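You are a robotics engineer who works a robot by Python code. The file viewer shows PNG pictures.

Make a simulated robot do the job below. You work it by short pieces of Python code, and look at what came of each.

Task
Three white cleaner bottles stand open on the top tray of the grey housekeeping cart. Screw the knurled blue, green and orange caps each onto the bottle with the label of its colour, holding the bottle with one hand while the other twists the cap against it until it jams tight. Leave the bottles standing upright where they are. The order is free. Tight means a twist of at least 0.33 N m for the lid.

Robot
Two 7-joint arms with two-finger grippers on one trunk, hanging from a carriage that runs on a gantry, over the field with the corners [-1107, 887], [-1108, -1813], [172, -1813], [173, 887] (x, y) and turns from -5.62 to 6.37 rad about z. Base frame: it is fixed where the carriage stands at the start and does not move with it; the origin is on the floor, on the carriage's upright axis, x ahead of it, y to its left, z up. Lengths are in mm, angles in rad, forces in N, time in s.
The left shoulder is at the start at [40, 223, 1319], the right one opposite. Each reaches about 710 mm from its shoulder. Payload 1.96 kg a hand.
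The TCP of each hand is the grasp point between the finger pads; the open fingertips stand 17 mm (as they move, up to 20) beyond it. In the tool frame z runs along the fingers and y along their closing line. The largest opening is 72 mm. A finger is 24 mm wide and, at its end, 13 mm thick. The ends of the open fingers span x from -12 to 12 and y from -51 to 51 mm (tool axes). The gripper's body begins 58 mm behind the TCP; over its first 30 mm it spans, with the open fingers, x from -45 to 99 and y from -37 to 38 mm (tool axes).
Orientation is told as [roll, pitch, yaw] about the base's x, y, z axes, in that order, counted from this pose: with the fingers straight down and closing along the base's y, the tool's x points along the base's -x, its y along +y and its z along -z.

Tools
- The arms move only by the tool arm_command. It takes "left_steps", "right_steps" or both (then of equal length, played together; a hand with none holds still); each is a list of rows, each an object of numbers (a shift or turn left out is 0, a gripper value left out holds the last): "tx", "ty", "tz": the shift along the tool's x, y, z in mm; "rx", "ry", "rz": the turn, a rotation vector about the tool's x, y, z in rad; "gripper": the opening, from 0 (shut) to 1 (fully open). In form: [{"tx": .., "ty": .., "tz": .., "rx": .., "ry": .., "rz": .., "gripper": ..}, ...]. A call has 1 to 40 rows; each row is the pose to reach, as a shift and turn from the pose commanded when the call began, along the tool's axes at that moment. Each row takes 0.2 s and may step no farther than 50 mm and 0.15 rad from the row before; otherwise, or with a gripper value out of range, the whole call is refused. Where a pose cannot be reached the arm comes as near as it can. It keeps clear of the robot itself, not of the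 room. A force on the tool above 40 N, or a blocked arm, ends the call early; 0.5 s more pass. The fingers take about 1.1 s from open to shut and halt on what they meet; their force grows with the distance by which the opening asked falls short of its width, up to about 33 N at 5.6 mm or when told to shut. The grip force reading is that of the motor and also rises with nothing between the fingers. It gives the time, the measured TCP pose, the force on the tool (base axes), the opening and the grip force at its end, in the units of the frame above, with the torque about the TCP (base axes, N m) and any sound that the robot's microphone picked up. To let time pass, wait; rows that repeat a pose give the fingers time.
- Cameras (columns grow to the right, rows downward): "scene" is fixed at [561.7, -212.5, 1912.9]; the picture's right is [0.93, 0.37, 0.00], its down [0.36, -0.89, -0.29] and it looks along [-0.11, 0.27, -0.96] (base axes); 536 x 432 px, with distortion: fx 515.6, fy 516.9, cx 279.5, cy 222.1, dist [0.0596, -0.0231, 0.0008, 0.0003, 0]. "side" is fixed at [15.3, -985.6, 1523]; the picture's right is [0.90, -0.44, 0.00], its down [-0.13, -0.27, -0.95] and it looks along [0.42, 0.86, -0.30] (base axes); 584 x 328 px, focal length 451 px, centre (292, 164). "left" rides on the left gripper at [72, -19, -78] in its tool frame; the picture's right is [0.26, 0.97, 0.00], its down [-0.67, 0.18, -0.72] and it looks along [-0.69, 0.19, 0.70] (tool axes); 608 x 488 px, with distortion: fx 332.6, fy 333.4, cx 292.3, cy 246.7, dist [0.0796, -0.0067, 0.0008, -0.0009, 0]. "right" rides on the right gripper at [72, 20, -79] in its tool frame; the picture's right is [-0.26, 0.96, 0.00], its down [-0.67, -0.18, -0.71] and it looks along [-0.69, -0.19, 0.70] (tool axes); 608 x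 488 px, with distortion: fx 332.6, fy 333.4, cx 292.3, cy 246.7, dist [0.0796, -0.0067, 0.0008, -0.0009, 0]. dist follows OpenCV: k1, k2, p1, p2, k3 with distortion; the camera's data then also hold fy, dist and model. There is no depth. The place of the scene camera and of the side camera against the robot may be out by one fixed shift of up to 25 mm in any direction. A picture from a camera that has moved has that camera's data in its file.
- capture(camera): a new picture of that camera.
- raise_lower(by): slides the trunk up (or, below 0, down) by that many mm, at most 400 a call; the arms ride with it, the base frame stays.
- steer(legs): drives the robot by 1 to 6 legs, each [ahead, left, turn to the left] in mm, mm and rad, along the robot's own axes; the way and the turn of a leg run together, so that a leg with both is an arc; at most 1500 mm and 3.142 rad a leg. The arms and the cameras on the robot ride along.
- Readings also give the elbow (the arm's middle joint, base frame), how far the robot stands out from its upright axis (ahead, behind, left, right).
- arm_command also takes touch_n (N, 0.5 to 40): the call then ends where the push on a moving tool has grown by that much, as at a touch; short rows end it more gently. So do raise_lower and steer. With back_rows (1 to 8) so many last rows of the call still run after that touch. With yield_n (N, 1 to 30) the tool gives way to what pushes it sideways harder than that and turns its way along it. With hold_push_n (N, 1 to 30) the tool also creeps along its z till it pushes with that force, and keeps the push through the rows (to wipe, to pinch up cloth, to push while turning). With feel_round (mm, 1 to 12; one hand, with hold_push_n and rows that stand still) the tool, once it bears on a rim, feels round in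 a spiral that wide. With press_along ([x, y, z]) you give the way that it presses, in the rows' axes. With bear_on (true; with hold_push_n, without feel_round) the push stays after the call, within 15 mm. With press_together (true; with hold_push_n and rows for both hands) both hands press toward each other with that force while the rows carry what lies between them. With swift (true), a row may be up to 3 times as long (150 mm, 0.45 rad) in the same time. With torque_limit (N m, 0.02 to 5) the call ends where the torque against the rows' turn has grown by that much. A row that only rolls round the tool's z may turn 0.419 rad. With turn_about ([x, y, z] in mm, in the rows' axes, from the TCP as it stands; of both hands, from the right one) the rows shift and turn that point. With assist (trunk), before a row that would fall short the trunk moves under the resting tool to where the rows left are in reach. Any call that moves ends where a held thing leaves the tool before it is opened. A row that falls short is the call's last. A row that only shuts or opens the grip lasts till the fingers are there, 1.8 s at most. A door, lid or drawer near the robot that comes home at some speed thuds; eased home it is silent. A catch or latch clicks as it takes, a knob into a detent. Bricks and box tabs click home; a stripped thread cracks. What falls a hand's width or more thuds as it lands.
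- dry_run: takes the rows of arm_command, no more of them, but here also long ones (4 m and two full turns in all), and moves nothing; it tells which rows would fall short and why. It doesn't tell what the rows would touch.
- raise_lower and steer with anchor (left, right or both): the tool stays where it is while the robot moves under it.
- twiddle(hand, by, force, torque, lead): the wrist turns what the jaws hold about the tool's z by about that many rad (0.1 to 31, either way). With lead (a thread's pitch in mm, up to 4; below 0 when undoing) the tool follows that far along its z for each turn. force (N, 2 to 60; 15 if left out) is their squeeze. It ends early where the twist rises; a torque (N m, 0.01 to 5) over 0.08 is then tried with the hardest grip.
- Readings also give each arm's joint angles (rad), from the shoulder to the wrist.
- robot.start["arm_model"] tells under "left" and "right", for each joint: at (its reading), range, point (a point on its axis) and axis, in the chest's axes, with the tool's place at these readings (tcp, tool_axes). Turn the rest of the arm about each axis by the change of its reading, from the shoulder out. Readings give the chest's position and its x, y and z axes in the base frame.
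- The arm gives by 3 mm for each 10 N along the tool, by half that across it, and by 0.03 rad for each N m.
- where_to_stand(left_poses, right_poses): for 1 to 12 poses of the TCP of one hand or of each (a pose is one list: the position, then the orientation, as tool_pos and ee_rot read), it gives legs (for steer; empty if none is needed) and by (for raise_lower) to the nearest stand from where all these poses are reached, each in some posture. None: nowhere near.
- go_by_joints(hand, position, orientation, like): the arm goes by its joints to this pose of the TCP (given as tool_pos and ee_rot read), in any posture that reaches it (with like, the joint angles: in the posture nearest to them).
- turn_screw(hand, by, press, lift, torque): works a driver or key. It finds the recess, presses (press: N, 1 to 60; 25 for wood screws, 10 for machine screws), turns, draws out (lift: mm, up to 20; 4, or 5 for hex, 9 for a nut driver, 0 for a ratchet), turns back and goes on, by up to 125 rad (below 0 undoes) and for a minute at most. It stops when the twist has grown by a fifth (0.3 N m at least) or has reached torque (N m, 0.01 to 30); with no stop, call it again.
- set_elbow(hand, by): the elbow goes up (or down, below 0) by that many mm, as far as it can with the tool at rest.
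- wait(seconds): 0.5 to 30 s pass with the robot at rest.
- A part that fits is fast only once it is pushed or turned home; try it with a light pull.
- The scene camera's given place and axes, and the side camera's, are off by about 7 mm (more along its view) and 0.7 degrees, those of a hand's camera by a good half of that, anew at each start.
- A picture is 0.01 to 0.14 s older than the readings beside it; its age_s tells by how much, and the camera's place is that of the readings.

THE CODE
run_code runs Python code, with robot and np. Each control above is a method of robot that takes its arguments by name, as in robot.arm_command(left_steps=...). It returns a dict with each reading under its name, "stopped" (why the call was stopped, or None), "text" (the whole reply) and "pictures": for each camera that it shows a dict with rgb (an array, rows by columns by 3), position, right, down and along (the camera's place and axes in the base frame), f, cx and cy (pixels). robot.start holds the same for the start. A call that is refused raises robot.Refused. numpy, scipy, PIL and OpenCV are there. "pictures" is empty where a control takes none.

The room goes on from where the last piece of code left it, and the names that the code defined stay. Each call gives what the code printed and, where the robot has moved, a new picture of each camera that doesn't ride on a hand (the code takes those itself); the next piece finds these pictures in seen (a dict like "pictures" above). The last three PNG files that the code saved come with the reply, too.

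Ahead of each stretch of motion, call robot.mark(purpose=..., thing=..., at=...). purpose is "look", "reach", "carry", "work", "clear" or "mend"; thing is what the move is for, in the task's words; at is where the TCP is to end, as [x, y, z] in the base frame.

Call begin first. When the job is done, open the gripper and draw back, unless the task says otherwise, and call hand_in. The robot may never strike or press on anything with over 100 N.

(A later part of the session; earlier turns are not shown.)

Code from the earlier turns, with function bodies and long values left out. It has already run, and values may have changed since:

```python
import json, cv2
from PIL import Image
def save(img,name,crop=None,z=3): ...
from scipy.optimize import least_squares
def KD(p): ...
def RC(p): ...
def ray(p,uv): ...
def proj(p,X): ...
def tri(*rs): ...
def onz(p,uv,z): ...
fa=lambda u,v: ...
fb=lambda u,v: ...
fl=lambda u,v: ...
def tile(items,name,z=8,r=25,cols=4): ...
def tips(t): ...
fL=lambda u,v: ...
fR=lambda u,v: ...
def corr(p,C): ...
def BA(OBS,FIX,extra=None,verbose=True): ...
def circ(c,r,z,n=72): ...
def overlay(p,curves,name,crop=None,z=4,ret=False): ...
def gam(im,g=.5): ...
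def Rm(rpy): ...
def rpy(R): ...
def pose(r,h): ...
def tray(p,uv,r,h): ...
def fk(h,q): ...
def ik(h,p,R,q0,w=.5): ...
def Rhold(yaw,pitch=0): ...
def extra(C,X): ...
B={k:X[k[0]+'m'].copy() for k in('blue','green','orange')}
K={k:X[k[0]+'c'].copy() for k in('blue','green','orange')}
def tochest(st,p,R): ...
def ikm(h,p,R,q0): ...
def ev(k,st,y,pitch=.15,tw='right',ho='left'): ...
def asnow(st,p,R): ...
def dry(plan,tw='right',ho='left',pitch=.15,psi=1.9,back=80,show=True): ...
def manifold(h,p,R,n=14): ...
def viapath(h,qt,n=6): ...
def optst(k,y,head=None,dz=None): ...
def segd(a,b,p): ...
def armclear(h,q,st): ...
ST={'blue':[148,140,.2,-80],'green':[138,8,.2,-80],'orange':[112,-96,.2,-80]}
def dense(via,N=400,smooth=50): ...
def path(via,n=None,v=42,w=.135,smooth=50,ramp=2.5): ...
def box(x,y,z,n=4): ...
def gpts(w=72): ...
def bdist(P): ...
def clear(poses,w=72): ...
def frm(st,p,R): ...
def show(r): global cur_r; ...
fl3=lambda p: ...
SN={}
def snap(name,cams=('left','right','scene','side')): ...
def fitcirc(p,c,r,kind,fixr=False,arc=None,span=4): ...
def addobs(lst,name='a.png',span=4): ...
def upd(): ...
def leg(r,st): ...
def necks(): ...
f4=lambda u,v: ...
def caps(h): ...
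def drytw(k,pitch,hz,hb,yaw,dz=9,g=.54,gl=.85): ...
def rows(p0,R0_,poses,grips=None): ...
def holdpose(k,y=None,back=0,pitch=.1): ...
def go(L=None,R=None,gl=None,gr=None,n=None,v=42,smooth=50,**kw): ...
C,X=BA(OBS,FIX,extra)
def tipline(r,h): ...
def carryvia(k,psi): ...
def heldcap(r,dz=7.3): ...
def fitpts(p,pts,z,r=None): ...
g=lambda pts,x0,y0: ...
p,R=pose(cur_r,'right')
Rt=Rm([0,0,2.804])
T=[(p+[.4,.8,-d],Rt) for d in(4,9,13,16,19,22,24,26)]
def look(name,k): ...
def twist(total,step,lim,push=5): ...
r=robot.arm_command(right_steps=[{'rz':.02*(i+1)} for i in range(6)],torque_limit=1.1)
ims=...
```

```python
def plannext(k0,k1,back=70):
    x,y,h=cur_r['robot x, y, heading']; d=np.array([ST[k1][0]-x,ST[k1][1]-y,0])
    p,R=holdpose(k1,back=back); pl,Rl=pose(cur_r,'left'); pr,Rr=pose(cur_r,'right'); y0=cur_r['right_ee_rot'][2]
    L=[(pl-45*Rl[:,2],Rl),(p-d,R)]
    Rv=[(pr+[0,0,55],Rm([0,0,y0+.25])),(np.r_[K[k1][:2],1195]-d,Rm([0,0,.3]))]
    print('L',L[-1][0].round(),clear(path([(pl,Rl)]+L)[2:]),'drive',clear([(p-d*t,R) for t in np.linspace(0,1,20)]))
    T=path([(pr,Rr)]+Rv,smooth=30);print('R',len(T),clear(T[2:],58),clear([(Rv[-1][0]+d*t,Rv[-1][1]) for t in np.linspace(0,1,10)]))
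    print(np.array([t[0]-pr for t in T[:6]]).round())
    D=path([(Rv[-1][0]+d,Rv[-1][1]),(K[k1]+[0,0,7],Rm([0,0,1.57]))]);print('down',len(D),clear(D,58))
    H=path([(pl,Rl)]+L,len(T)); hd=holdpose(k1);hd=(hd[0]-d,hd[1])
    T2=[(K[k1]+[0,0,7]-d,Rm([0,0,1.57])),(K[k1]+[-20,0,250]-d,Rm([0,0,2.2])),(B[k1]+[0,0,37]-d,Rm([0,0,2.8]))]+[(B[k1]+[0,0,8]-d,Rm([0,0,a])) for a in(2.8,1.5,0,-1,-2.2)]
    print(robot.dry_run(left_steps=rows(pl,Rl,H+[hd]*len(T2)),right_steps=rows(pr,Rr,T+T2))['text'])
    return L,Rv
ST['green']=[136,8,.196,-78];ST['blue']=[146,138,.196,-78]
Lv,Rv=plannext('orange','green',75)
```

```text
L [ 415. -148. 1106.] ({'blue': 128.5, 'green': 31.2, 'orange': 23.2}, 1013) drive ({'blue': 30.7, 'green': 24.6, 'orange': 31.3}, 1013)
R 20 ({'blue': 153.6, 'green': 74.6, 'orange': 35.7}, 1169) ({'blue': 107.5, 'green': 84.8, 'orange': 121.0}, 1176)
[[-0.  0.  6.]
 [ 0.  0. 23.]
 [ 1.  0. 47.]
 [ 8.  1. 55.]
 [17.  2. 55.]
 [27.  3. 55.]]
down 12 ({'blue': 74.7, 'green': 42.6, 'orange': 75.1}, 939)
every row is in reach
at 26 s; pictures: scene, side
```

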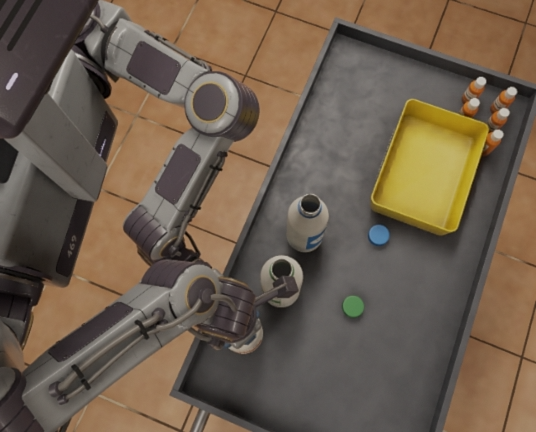

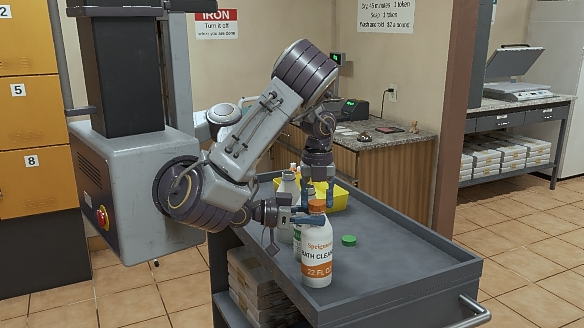

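```python
robot.mark(purpose='clear',thing='orange cap and its bottle',at=fl3(Rv[-1][0]))
r=robot.arm_command(left_steps=[{'gripper':0},{'gripper':1}],right_steps=[{'gripper':.8},{'gripper':.8}]);show(r)
Lv,Rv=plannext('orange','green',75)
if r['left_gripper_width']>68 and r['right_gripper_width']>52:
    r=go(L=Lv,R=Rv,smooth=30)
    if r['stopped'] is None:
        robot.mark(purpose='reach',thing='green cap and the bottle with the green label',at=fl3(K['green']+[0,0,7]))
        r=robot.steer(legs=[leg(r,ST['green'])]);show(r)
a=snap('g1');overlay(a['left'],necks(),'a.png',None,2);overlay(a['right'],necks()+caps(15),'b.png',None,2)
```

```text
t 29.7 stopped None base [112.8, -97.4, 0.196] [110.0, -94.2, 1241.4]
  left [476.1, -174.1, 1100.9] [-0.018, -1.475, -0.376] F [-0.7, 1.0, 0.3] T [0.01, -0.01, 0.01] w 71.8 0.0 
     q [1.721, -0.281, 1.229, 1.89, 1.035, 1.454, -0.126] el [362.3, 83.5, 1266.0]
  right [481.1, -175.4, 1143.1] [0.001, -0.004, -2.028] F [-0.6, 1.0, 0.6] T [0.0, -0.01, -0.04] w 57.7 0.1 
     q [2.583, 0.391, 0.808, 2.002, 0.937, -0.717, 2.136] el [355.3, -351.4, 1443.9]
  left_mean force [0.0, -0.38, 3.94]
  right_mean force [-0.26, 0.11, 0.05]
  left joints allow a turn about the tool's z of [3.316, -5.236]
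  right joints allow a turn about the tool's z of [0.873, -5.585]
L [ 415. -148. 1106.] ({'blue': 128.4, 'green': 29.6, 'orange': 22.7}, 1012) drive ({'blue': 30.7, 'green': 24.6, 'orange': 31.3}, 1013)
R 20 ({'blue': 154.3, 'green': 75.4, 'orange': 37.6}, 1171) ({'blue': 107.5, 'green': 84.9, 'orange': 121.1}, 1176)
[[-0. -0.  6.]
 [ 0.  0. 23.]
 [ 1.  0. 47.]
 [ 8.  1. 55.]
 [18.  2. 55.]
 [27.  3. 54.]]
down 12 ({'blue': 74.7, 'green': 42.6, 'orange': 75.1}, 939)
every row is in reach
t 34.1 stopped None base [112.8, -97.4, 0.196] [110.0, -94.2, 1241.4]
  left [415.6, -148.7, 1107.8] [-0.002, -1.472, -0.372] F [0.9, 0.2, -0.2] T [-0.02, 0.0, 0.04] w 71.8 0.0 
     q [1.267, -0.073, 1.492, 2.166, 1.1, 1.789, -0.574] el [354.3, 136.2, 1163.7]
  right [627.5, -159.5, 1194.1] [0.003, -0.001, 0.299] F [-0.4, -0.1, 0.7] T [0.0, 0.02, -0.01] w 57.7 0.0 
     q [2.442, -0.058, 0.18, 1.171, 0.225, -1.264, -0.141] el [373.0, -247.1, 1422.4]
  left joints allow a turn about the tool's z of [2.443, -4.014]
  right joints allow a turn about the tool's z of [4.189, -4.189]
t 35.5 stopped None base [130.1, 7.3, 0.198] [131.1, 10.4, 1241.3]
  left [436.2, -43.8, 1106.5] [-0.002, -1.472, -0.372] F [0.3, -0.4, -0.6] T [0.01, 0.0, 0.0] w 71.8 0.0 
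     q [1.267, -0.073, 1.491, 2.166, 1.101, 1.789, -0.574] el [377.0, 237.3, 1163.9]
  right [649.1, -56.8, 1194.7] [0.003, -0.003, 0.297] F [0.9, 0.2, -0.5] T [0.0, 0.0, 0.01] w 57.7 0.1 
     q [2.442, -0.058, 0.18, 1.173, 0.225, -1.262, -0.141] el [394.4, -141.9, 1421.0]
at 35 s; pictures: scene, side, a.png, b.png
```

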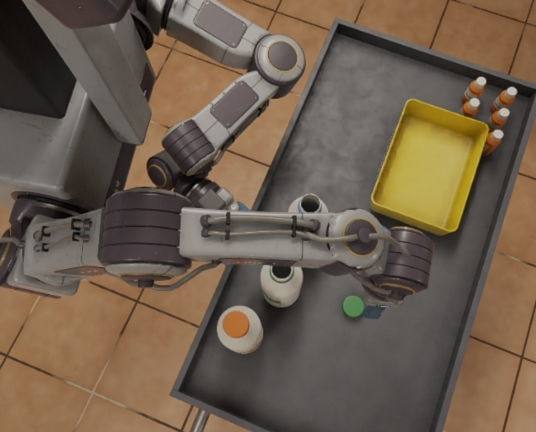

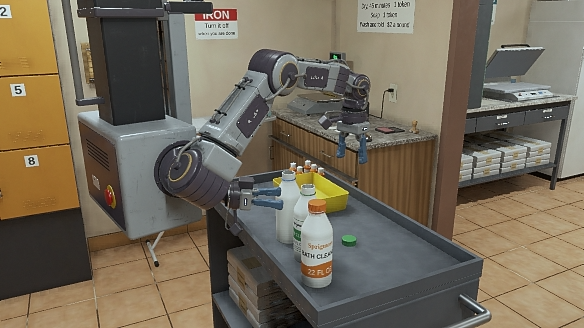

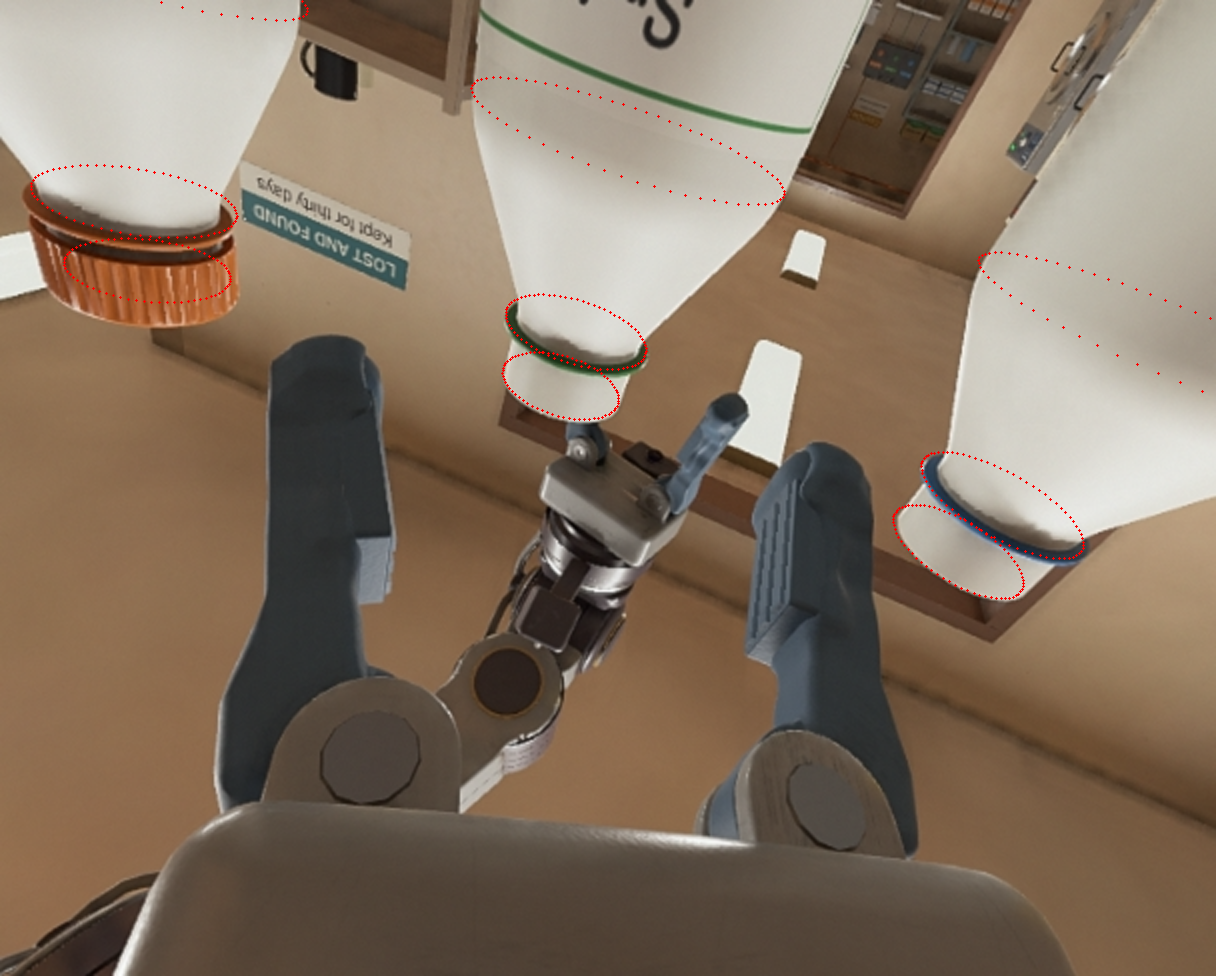

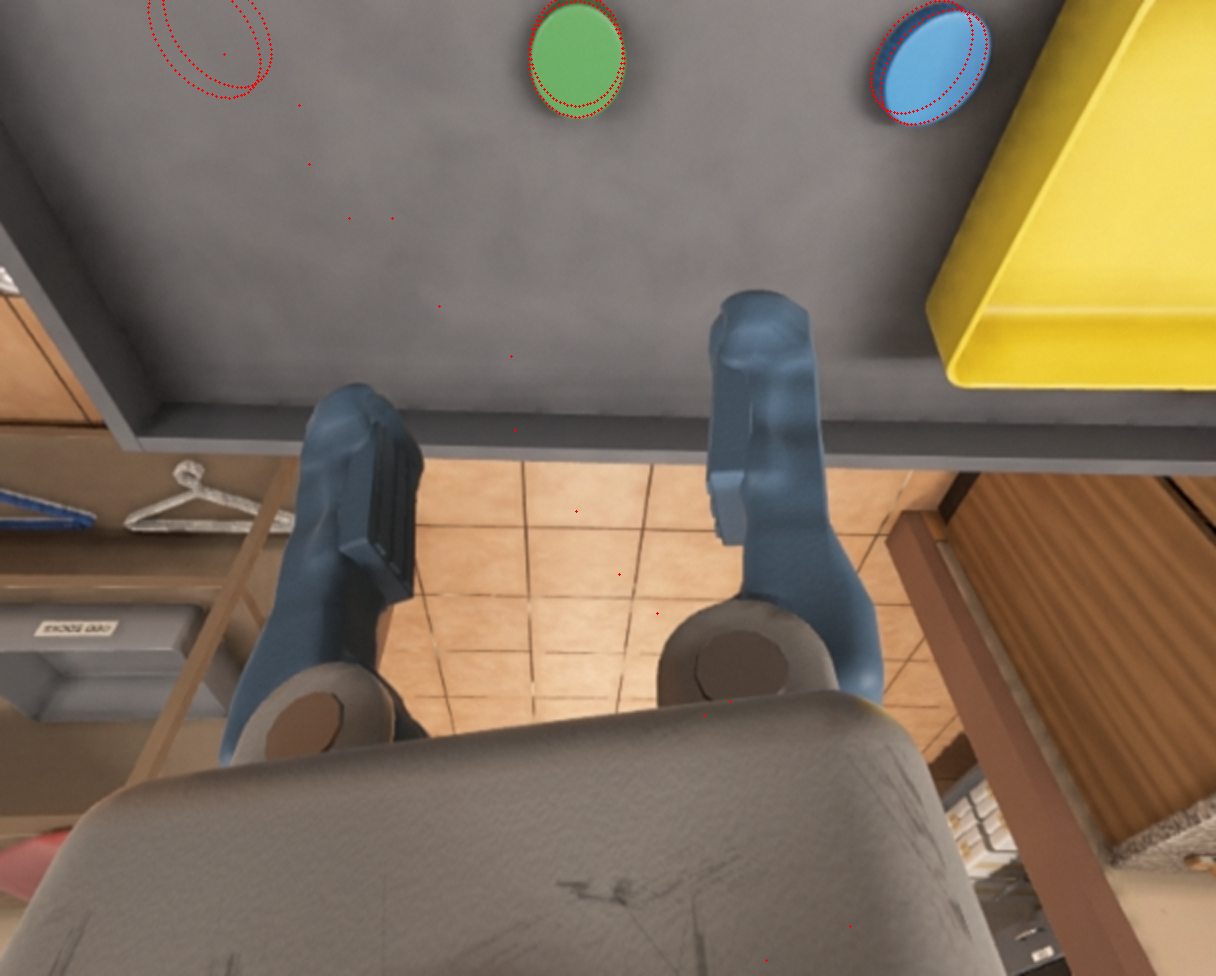

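```python
k='green';HZ=-37
st=list(cur_r['chest position'][:2])+[.197,-78]
q,e=ik('right',*tochest(st,K[k]+[0,0,7],Rm([0,0,1.57])),np.array([2.0,-.05,.18,1.15,.22,-.8,-1.4]));cl=armclear('right',q,st);print(cl)
if min(min(v) for v in cl[0].values())>88:
    r=go(L=[holdpose(k,back=45),holdpose(k)],R=[(np.r_[K[k][:2],1000],Rm([0,0,1.5])),(np.r_[K[k][:2],958.3],Rm([0,0,1.57]))],smooth=25)
    a=snap('g2');overlay(a['left'],necks(),'a.png',(100,50,500,400),3);overlay(a['right'],caps(15),'b.png',(150,110,450,330),4)
    print(holdpose(k)[0],K[k])
```

```text
({'blue': [254, 146, 146], 'green': [192, 96, 104], 'orange': [179, 146, 175]}, array([ 458., -130., 1308.]))
t 38.6 stopped None base [130.2, 7.8, 0.198] [131.2, 10.7, 1241.3]
  left [507.7, -71.6, 1096.4] [-0.003, -1.473, -0.383] F [-0.4, 0.6, -0.1] T [0.01, 0.01, -0.02] w 71.8 0.1 
     q [1.77, -0.312, 1.166, 1.852, 0.972, 1.415, -0.101] el [379.8, 181.8, 1278.7]
  right [651.1, -52.5, 957.4] [0.006, 0.0, 1.568] F [-0.4, -0.3, 0.9] T [0.0, -0.03, 0.0] w 57.7 0.1 
     q [1.937, -0.183, -0.105, 1.171, -0.227, -0.756, -1.08] el [451.6, -109.9, 1307.4]
  left joints allow a turn about the tool's z of [3.142, -6.283]
  right joints allow a turn about the tool's z of [5.411, -2.967]
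[ 507.391  -69.917 1096.847] [651.422 -53.045 951.066]
at 39 s; pictures: scene, side, a.png, b.png
```

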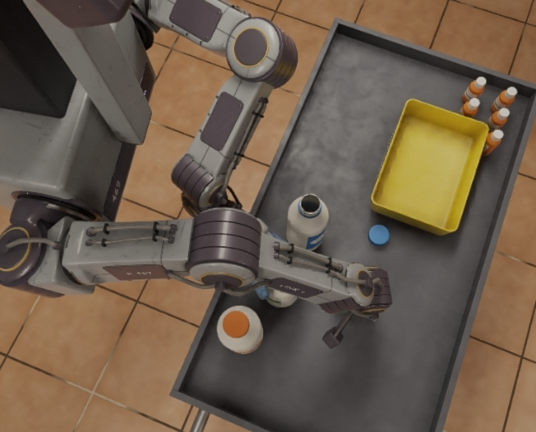

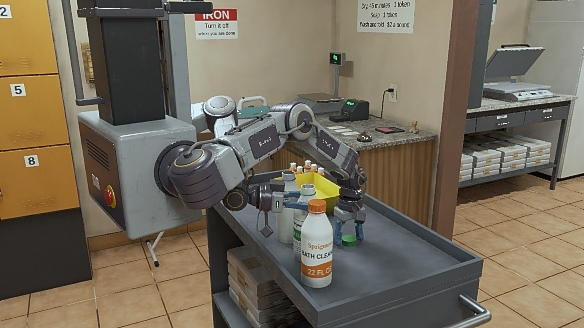

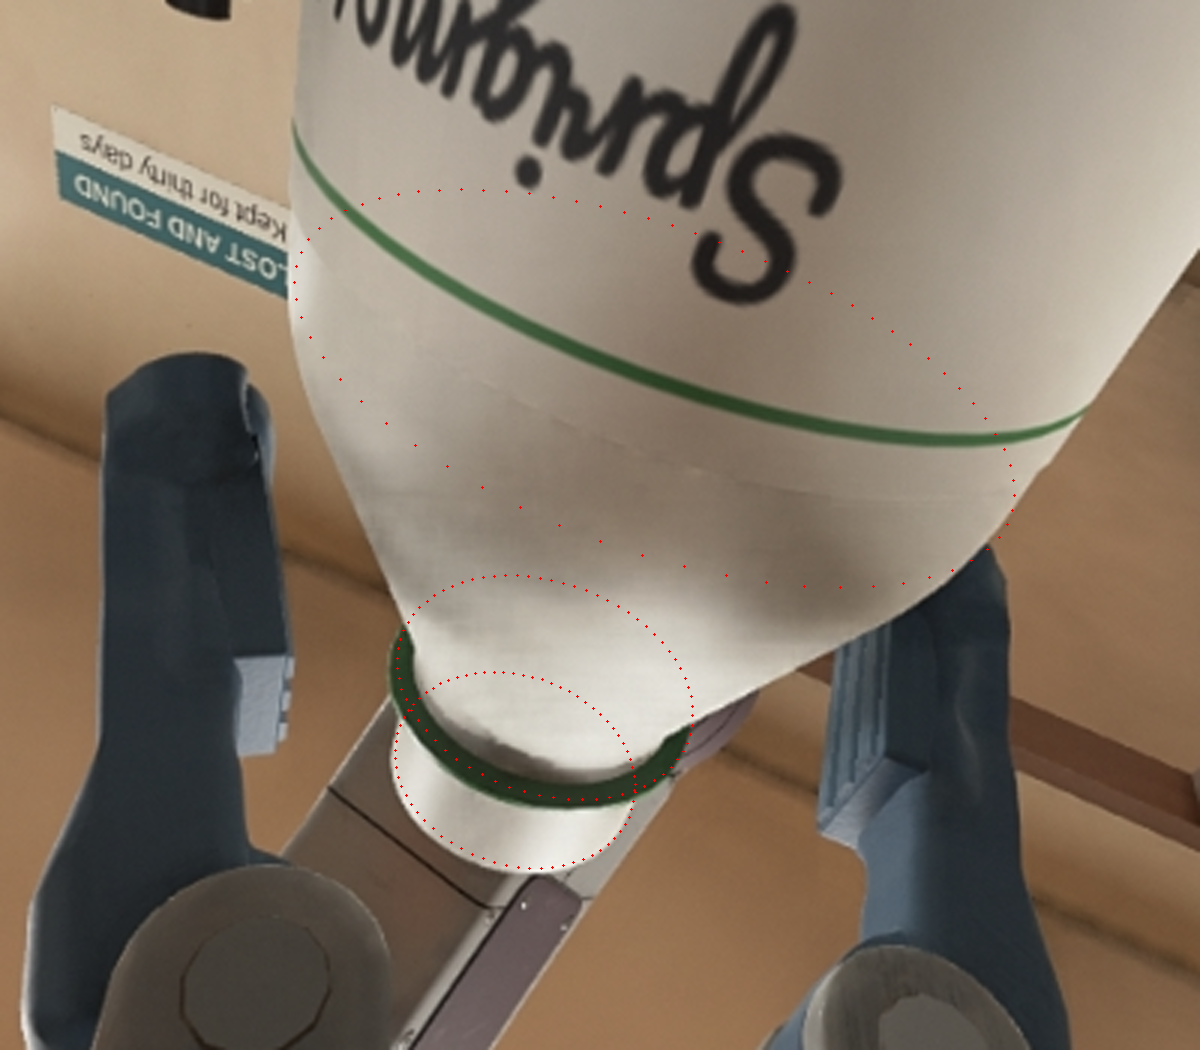

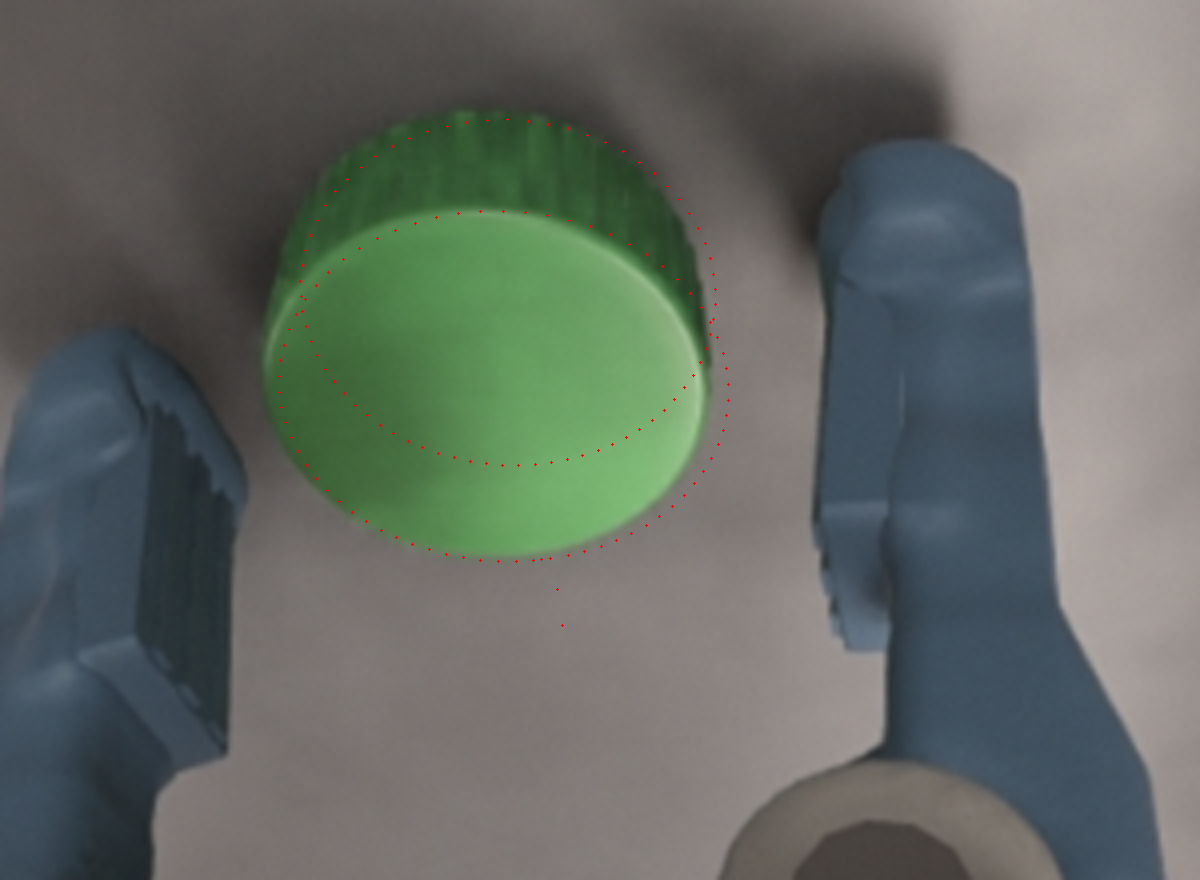

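```python
def captool(a,c):
    cc,rr,uv,sc_=fitcirc(a['right'],c,19.4,'cap',span=4); p,R=pose(a['r'],'right'); return cc.round(2),round(rr,1),(R.T@(cc-p)).round(2),uv.round(1)
print(captool(SN['s4'],K['orange']));print(captool(SN['g2'],K['green']))
for nm,pts,kk in(('g2',[(264,370),(290,455),(380,530),(490,558),(600,533),(680,470),(708,385),(490,208),(380,228),(600,238)],'green'),('s4',[(288,400),(310,470),(400,548),(510,570),(620,548),(700,480),(728,400),(510,226),(400,252),(620,252)],'orange')):
    P=np.array([onz(corr(SN[nm]['right'],C),uv,950.5) for uv in g(pts,150,110)]); p,R=pose(SN[nm]['r'],'right'); P=((P-p)@R)[:,:2]
    print(least_squares(lambda x:np.linalg.norm(P-x[:2],axis=1)-x[2],[0,0,20]).x)
```

```text
(array([ 652.39, -203.17,  950.89]), np.float64(19.2), array([-0.27,  0.68,  7.31]), array([276.7, 214.2]))
(array([652.71, -54.19, 951.07]), np.float64(19.7), array([ 1.69, -1.65,  6.32]), array([271.4, 211.1]))
[ 1.591 -1.707 19.509]
[-0.684  0.506 19.684]
at 39 s; pictures: none, as the robot has not moved
```

```python
r=robot.arm_command(left_steps=[{'ty':.8,'gripper':.92},{'ty':.8,'gripper':0}],right_steps=[{'tx':1.8,'ty':-2,'tz':-.5,'gripper':.8},{'tx':1.8,'ty':-2,'tz':-.5,'gripper':0}]);show(r)
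a=snap('g3');ct_=captool(a,K['green']);print(ct_)
if 38<r['right_gripper_width']<42 and 43<r['left_gripper_width']<56:
    via=carryvia('green',2.8);T=path([pose(cur_r,'right')]+via,smooth=70);print(len(T),clear(T,40))
    robot.mark(purpose='carry',thing='green cap',at=fl3(B['green']+[0,0,12]))
    r=go(R=via,smooth=70)
    a=snap('g4')
    overlay(a['left'],necks()+heldcap(r,6),'a.png',(150,200,400,420),4);overlay(a['right'],necks()+heldcap(r,6),'b.png',(150,80,450,300),4)
```

```text
t 39.9 stopped None base [130.2, 7.8, 0.198] [131.2, 10.7, 1241.3]
  left [508.2, -70.5, 1099.1] [-0.022, -1.477, -0.368] F [-0.7, 0.3, 2.7] T [-0.07, -0.06, -0.05] w 50.0 30.1 
     q [1.778, -0.307, 1.166, 1.859, 0.969, 1.412, -0.098] el [379.8, 183.9, 1280.8]
  right [653.3, -54.4, 957.3] [0.006, 0.002, 1.568] F [-0.1, 0.1, -0.3] T [0.02, 0.01, 0.0] w 38.5 31.9 
     q [1.932, -0.178, -0.108, 1.161, -0.229, -0.763, -1.082] el [451.4, -107.2, 1303.4]
  left joints allow a turn about the tool's z of [3.142, -6.283]
  right joints allow a turn about the tool's z of [5.411, -2.967]
(array([653.08, -54.54, 951.07]), np.float64(19.7), array([0.13, 0.18, 6.24]), array([276.9, 214.3]))
13 ({'blue': 62.5, 'green': 16.0, 'orange': 57.4}, 946)
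t 43.8 stopped None base [130.2, 7.8, 0.198] [131.3, 10.7, 1240.8]
  left [508.3, -70.5, 1099.3] [-0.009, -1.476, -0.377] F [0.2, 0.4, 4.0] T [0.01, -0.06, -0.04] w 50.0 28.7 
     q [1.777, -0.305, 1.169, 1.859, 0.972, 1.412, -0.101] el [378.7, 181.3, 1278.1]
  right [514.1, -72.4, 1171.6] [0.001, 0.004, 2.806] F [0.2, -0.6, -0.3] T [0.02, -0.04, -0.01] w 38.5 31.0 
     q [2.827, 0.148, 0.445, 1.958, 0.442, -0.904, -2.573] el [319.9, -204.6, 1478.5]
  right joints allow a turn about the tool's z of [5.934, -0.524]
at 44 s; pictures: scene, side, a.png, b.png
```

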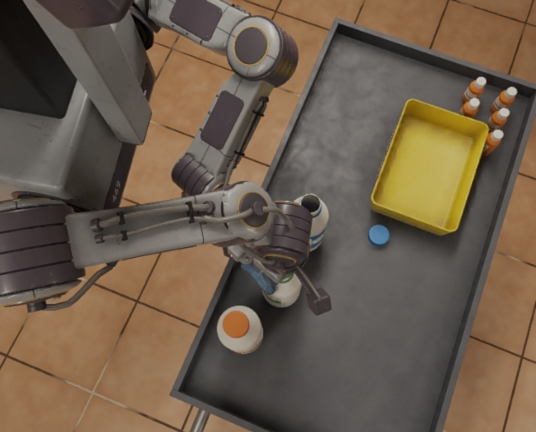

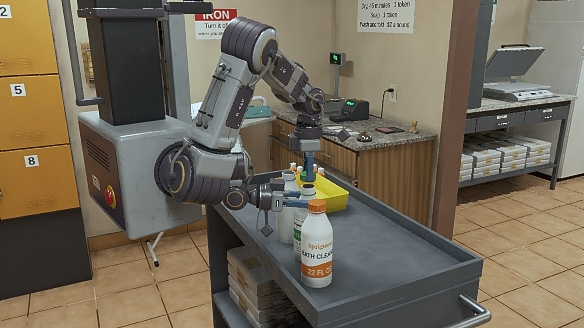

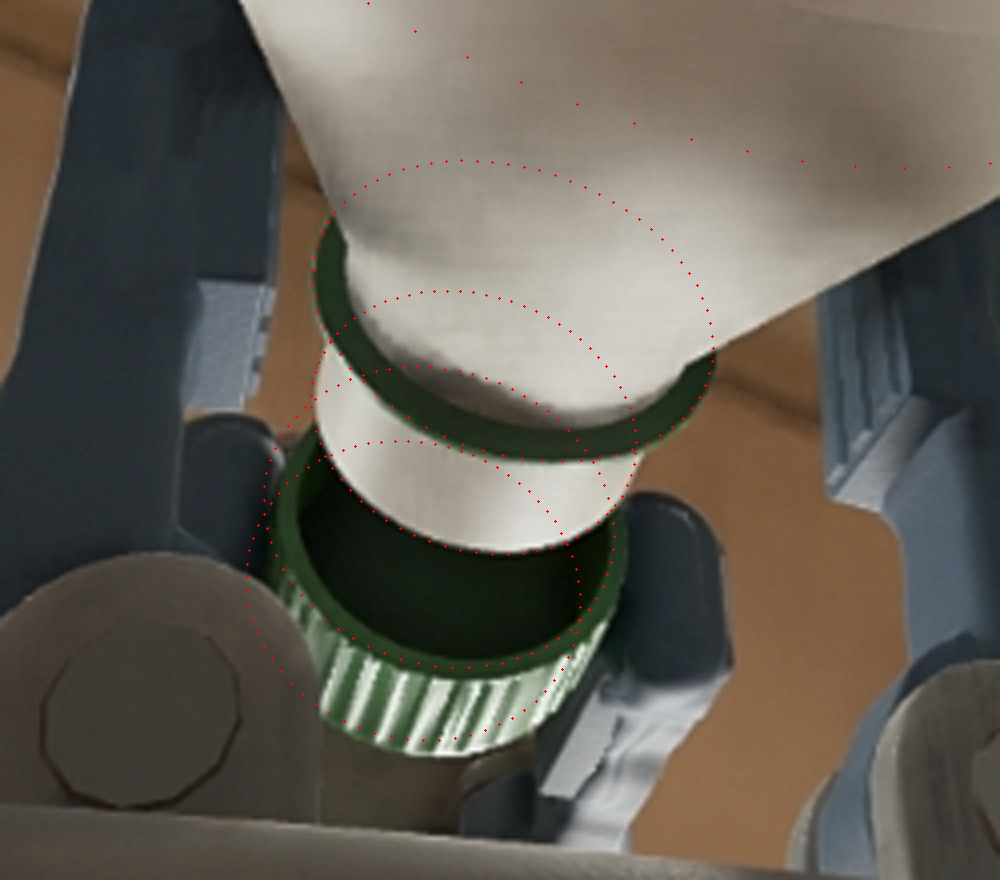

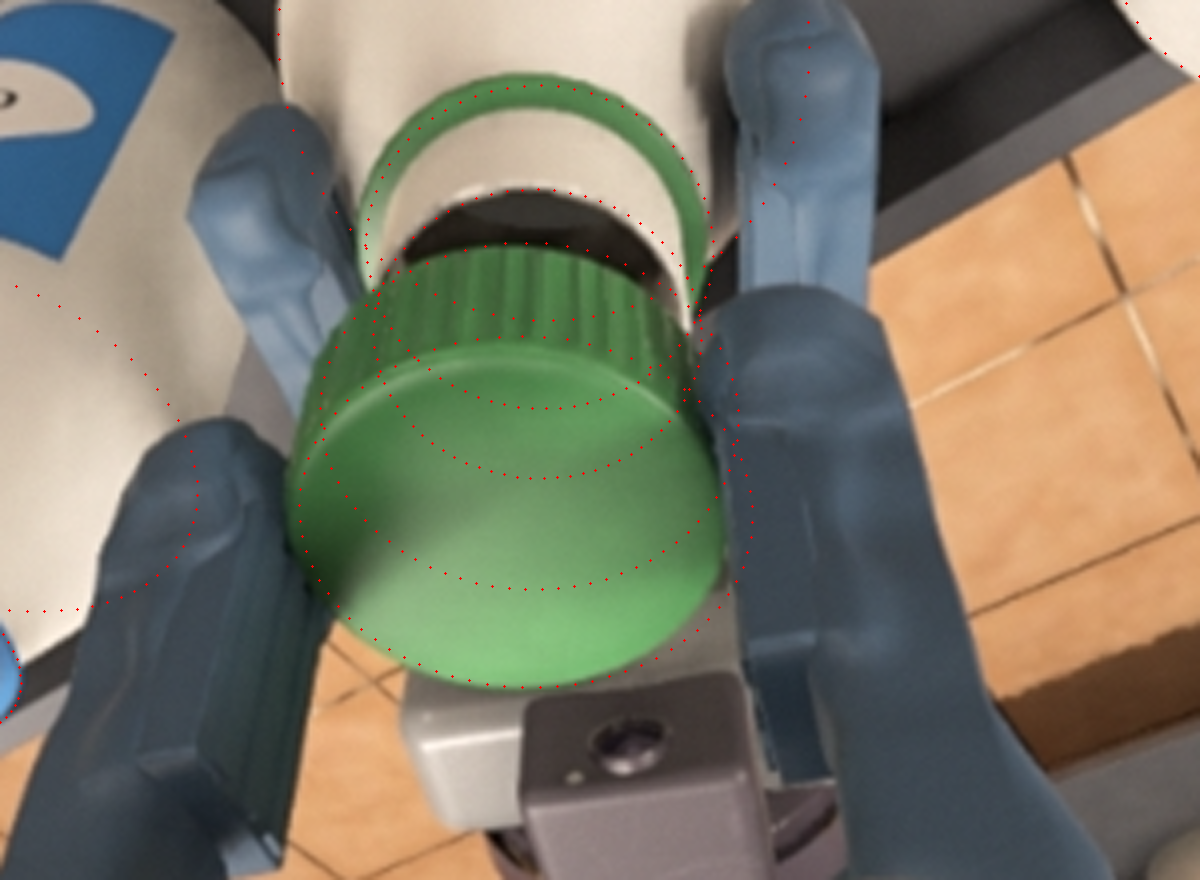

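```python
L5=a['left'];R5=a['right'];k='green'
rr=robot.capture(camera='right');print(rr['text'][:600]); print(rr['pictures']['right']['position'],R5['position'])
nk=g([(315,400),(330,458),(385,517),(445,545),(505,553),(565,542),(615,510),(640,465)],150,200)
co=g([(273,520),(285,575),(330,635),(400,671),(465,680),(535,668),(595,630),(623,580),(627,540),(290,455)],150,200)
ci=g([(297,520),(315,580),(370,633),(440,656),(505,654),(565,628),(600,585),(609,545)],150,200)
for z in(1133.3,1135):print('neck',z,fitpts(L5,nk,z))
for z in(1149.5,1151,1152.5):print('cap',z,fitpts(L5,co,z),fitpts(L5,ci,z))
rg=g([(358,240),(370,175),(420,108),(480,78),(530,71),(590,80),(650,113),(695,172),(711,240)],150,80)
ct=g([(286,510),(308,590),(398,666),(510,688),(618,665),(698,596),(725,515),(510,345),(400,368),(620,373)],150,80)
for z in(1116,1118):print('ring',z,fitpts(R5,rg,z))
for z in(1163.5,1165,1166.5):print('captop',z,fitpts(R5,ct,z))
```

```text
taken
[ 574.7 -112.6 1248.9] [ 574.7 -112.6 1248.9]
neck 1133.3 (array([513.45, -71.93,  17.4 ]), np.float64(0.14))
neck 1135 (array([514.98, -72.15,  17.68]), np.float64(0.14))
cap 1149.5 (array([512.48, -70.71,  19.79]), np.float64(0.43)) (array([512.95, -70.81,  17.74]), np.float64(0.25))
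cap 1151 (array([513.64, -70.87,  20.03]), np.float64(0.44)) (array([514.11, -70.97,  17.96]), np.float64(0.25))
cap 1152.5 (array([514.79, -71.02,  20.28]), np.float64(0.44)) (array([515.27, -71.12,  18.18]), np.float64(0.25))
ring 1116 (array([514.35, -72.38,  19.9 ]), np.float64(0.06))
ring 1118 (array([515.22, -73.04,  19.61]), np.float64(0.06))
captop 1163.5 (array([513.97, -69.77,  19.66]), np.float64(0.37))
captop 1165 (array([514.96, -70.56,  19.34]), np.float64(0.36))
captop 1166.5 (array([515.95, -71.35,  19.02]), np.float64(0.35))
at 44 s; pictures: none, as the robot has not moved
```

```python
def seton(dx,dy):
    p,R=pose(cur_r,'right');Rt=Rm([0,0,cur_r['right_ee_rot'][2]]); D=p[2]-1141.5
    T=[(p+[dx,dy,-d],Rt) for d in np.r_[np.linspace(0,D-7,6)[1:],D-4.5,D-2.2,D]]
    r=robot.arm_command(right_steps=rows(p,R,T),touch_n=4);show(r);return r
r=seton(-.3,-1.5)
a=look('g5','green')
```

```text
t 45.5 stopped stopped in row 6 (right hand): the force on the tool changed by as much as was asked; the commanded pose now lies on the row's line, as far along as the tool got base [130.2, 7.8, 0.198] [131.6, 10.7, 1240.4]
  left [508.0, -70.2, 1099.3] [-0.016, -1.476, -0.373] F [0.1, -0.5, 1.9] T [-0.02, 0.03, -0.08] w 49.7 27.6 
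     q [1.78, -0.305, 1.171, 1.861, 0.972, 1.408, -0.099] el [380.8, 181.5, 1282.7]
  right [511.7, -73.8, 1155.9] [-0.007, -0.001, 2.806] F [1.1, 0.0, 0.6] T [-0.02, -0.05, 0.07] w 38.5 32.4 
     q [2.801, 0.161, 0.436, 1.995, 0.424, -0.845, -2.562] el [329.1, -206.4, 1474.3]
  right joints allow a turn about the tool's z of [5.76, -0.524]
  stopped in row 6 (right hand) the force on the tool changed by as much as was asked; the commanded pose now lies on the row's line, as far along as the tool got
at 45 s; pictures: scene, side, a.png, b.png
```

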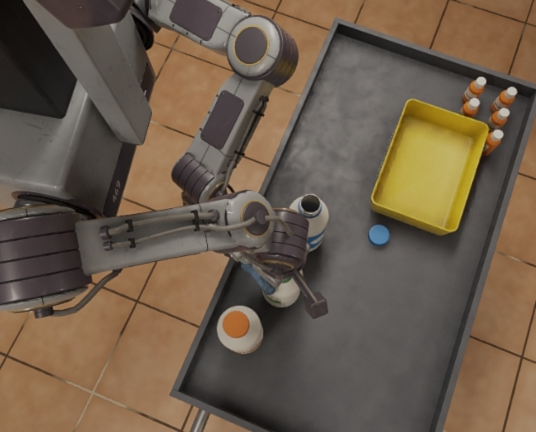

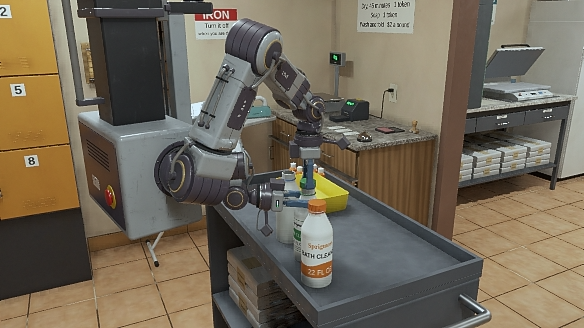

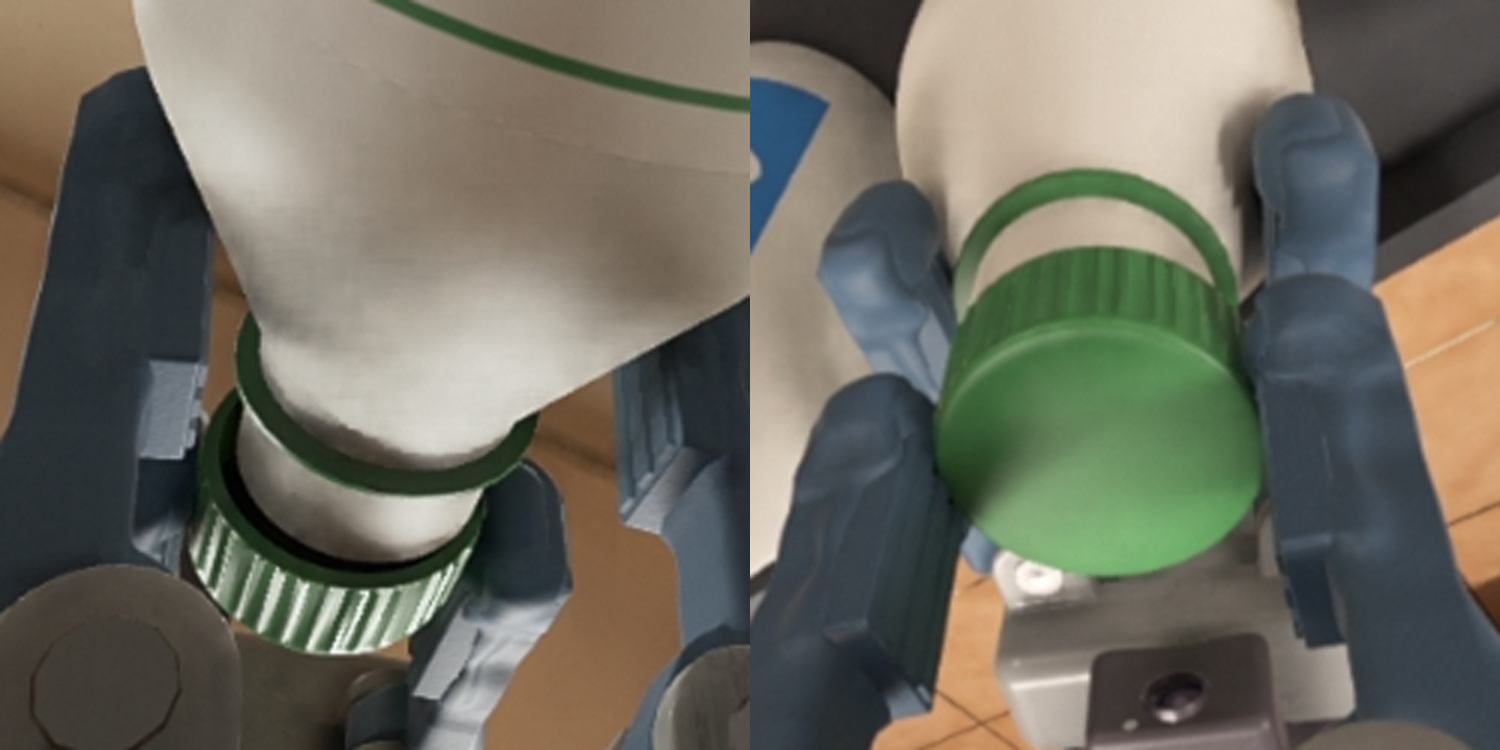

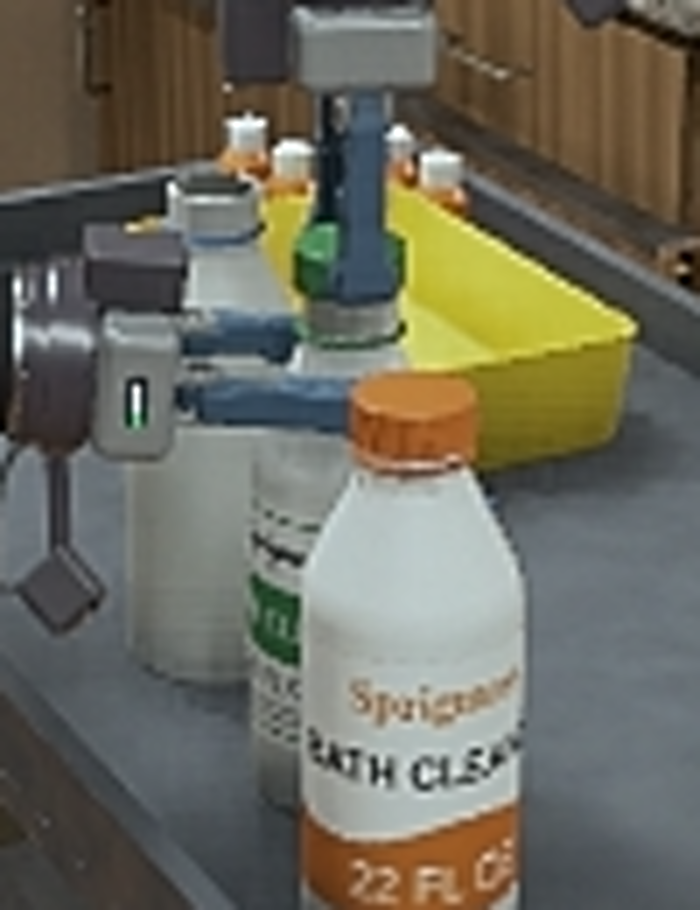

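```python
g3=lambda pts:[(150+u/3,150+v/3) for u,v in pts]
n_=fitpts(a['left'],g3([(236,450),(245,490),(285,535),(335,558),(380,564),(425,555),(460,530)]),1133.5,17.4)
c_=fitpts(a['left'],g3([(221,460),(232,505),(275,548),(330,568),(380,570),(425,557),(226,430)]),1134,17.8)
o_=fitpts(a['left'],g3([(203,460),(213,505),(260,557),(320,583),(375,588),(430,573),(470,543),(488,500),(220,408)]),1134,20)
print(n_,c_,o_)
d=n_[0][:2]-(c_[0][:2]+o_[0][:2])/2;print(d)
d=(d+[1.7,.8])/2
p,R=pose(cur_r,'right');Rt=Rm([0,0,2.806])
T=[(p+[d[0],d[1],-z],R) for z in(-.3,0,2.5,5,7.5,10,12,14)]
r=robot.arm_command(right_steps=rows(p,R,T),touch_n=5);show(r)
a=look('g6','green')
```

```text
(array([513.97, -72.55,  17.4 ]), np.float64(0.17)) (array([512.72, -73.67,  17.8 ]), np.float64(0.36)) (array([512.58, -73.49,  20.  ]), np.float64(0.38))
[1.32 1.03]
t 46.9 stopped stopped in row 5 (right hand): the force on the tool changed by as much as was asked; the commanded pose now lies on the row's line, as far along as the tool got base [130.2, 7.8, 0.198] [131.5, 10.7, 1240.5]
  left [508.0, -70.2, 1099.7] [-0.014, -1.476, -0.374] F [-0.3, 0.0, 2.6] T [0.03, 0.01, -0.01] w 49.4 26.4 
     q [1.78, -0.304, 1.173, 1.859, 0.974, 1.408, -0.101] el [380.8, 181.5, 1282.7]
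  right [513.0, -73.1, 1155.2] [-0.005, -0.001, 2.806] F [0.2, 0.7, 0.7] T [0.0, -0.02, 0.03] w 38.5 32.2 
     q [2.798, 0.159, 0.433, 1.988, 0.422, -0.846, -2.564] el [331.7, -206.9, 1473.7]
  right joints allow a turn about the tool's z of [5.76, -0.524]
  stopped in row 5 (right hand) the force on the tool changed by as much as was asked; the commanded pose now lies on the row's line, as far along as the tool got
at 47 s; pictures: scene, side, a.png, b.png
```

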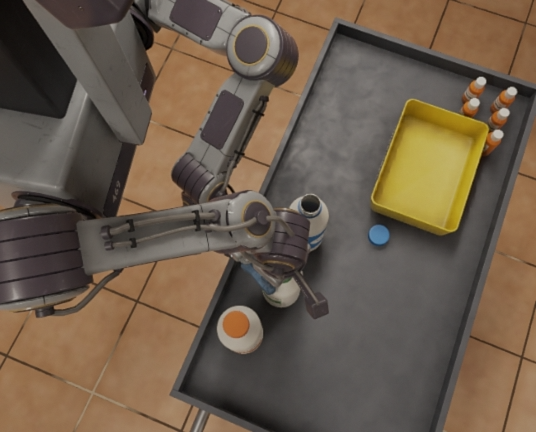

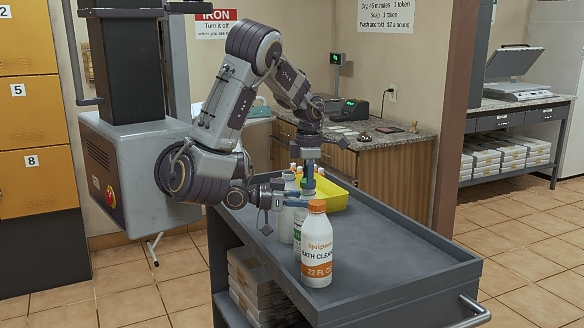

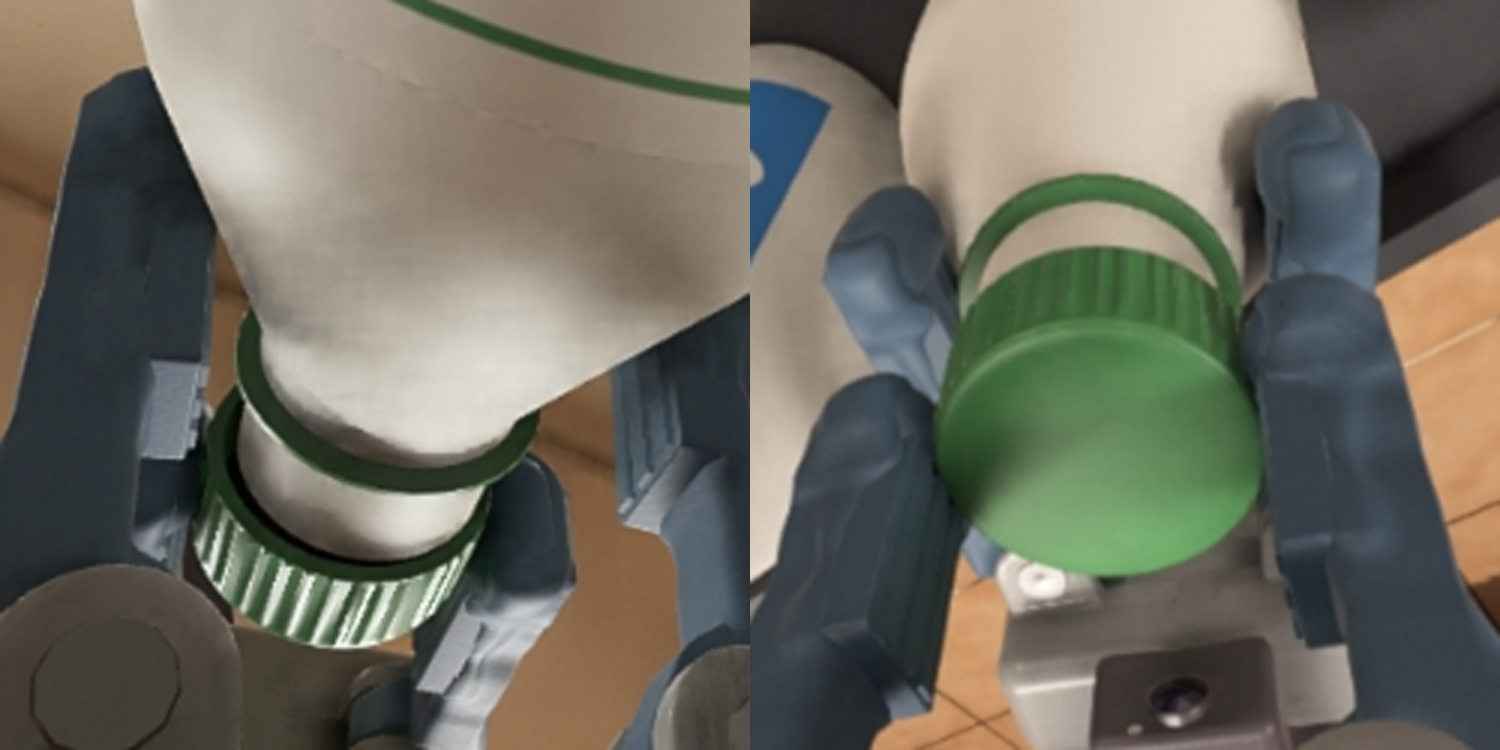

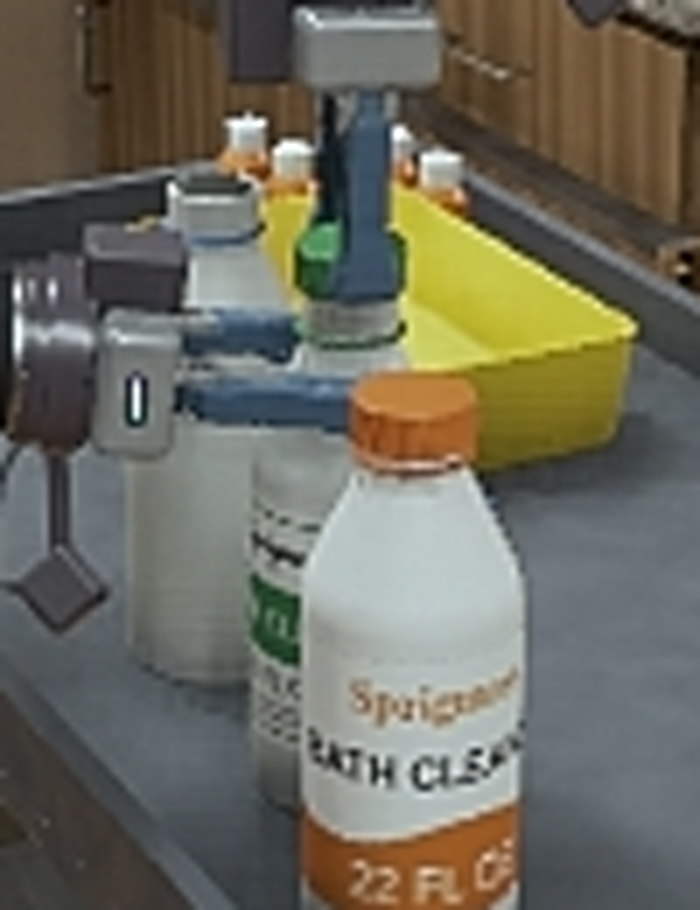

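```python
p,R=pose(cur_r,'right')
row=rows(p,R,[(p+[.8,.6,0],R)])[0]
try:
    r=robot.arm_command(right_steps=[row]*3,hold_push_n=6,feel_round=3)
except robot.Refused as e:
    print('refused',e); r=robot.arm_command(right_steps=[{'tz':0}]*3,hold_push_n=6,feel_round=3)
show(r)
a=look('g7','green')
```

```text
t 50.0 stopped stopped in row 3 (right hand): it sank and bears again, or is held from two sides; the commanded pose is now the measured one base [130.2, 7.8, 0.198] [131.7, 10.8, 1240.4]
  left [507.5, -70.9, 1100.7] [-0.03, -1.479, -0.36] F [0.4, 1.0, 1.9] T [-0.01, -0.04, -0.03] w 47.9 28.6 
     q [1.78, -0.302, 1.178, 1.864, 0.974, 1.412, -0.101] el [380.8, 181.5, 1282.7]
  right [513.8, -72.3, 1145.4] [0.0, 0.0, 2.808] F [1.1, 0.4, 0.5] T [0.04, -0.1, 0.01] w 38.5 31.4 
     q [2.775, 0.148, 0.431, 1.997, 0.415, -0.82, -2.555] el [334.3, -202.9, 1474.7]
  left_mean force [-0.97, -0.25, 3.78]
  right_mean force [0.58, 0.88, 3.3]
  right joints allow a turn about the tool's z of [5.76, -0.524]
  the right tool went since the first touch [-0.2, 0.8, -9.0]
  stopped in row 3 (right hand) it sank and bears again, or is held from two sides; the commanded pose is now the measured one
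at 50 s; pictures: scene, side, a.png, b.png
```

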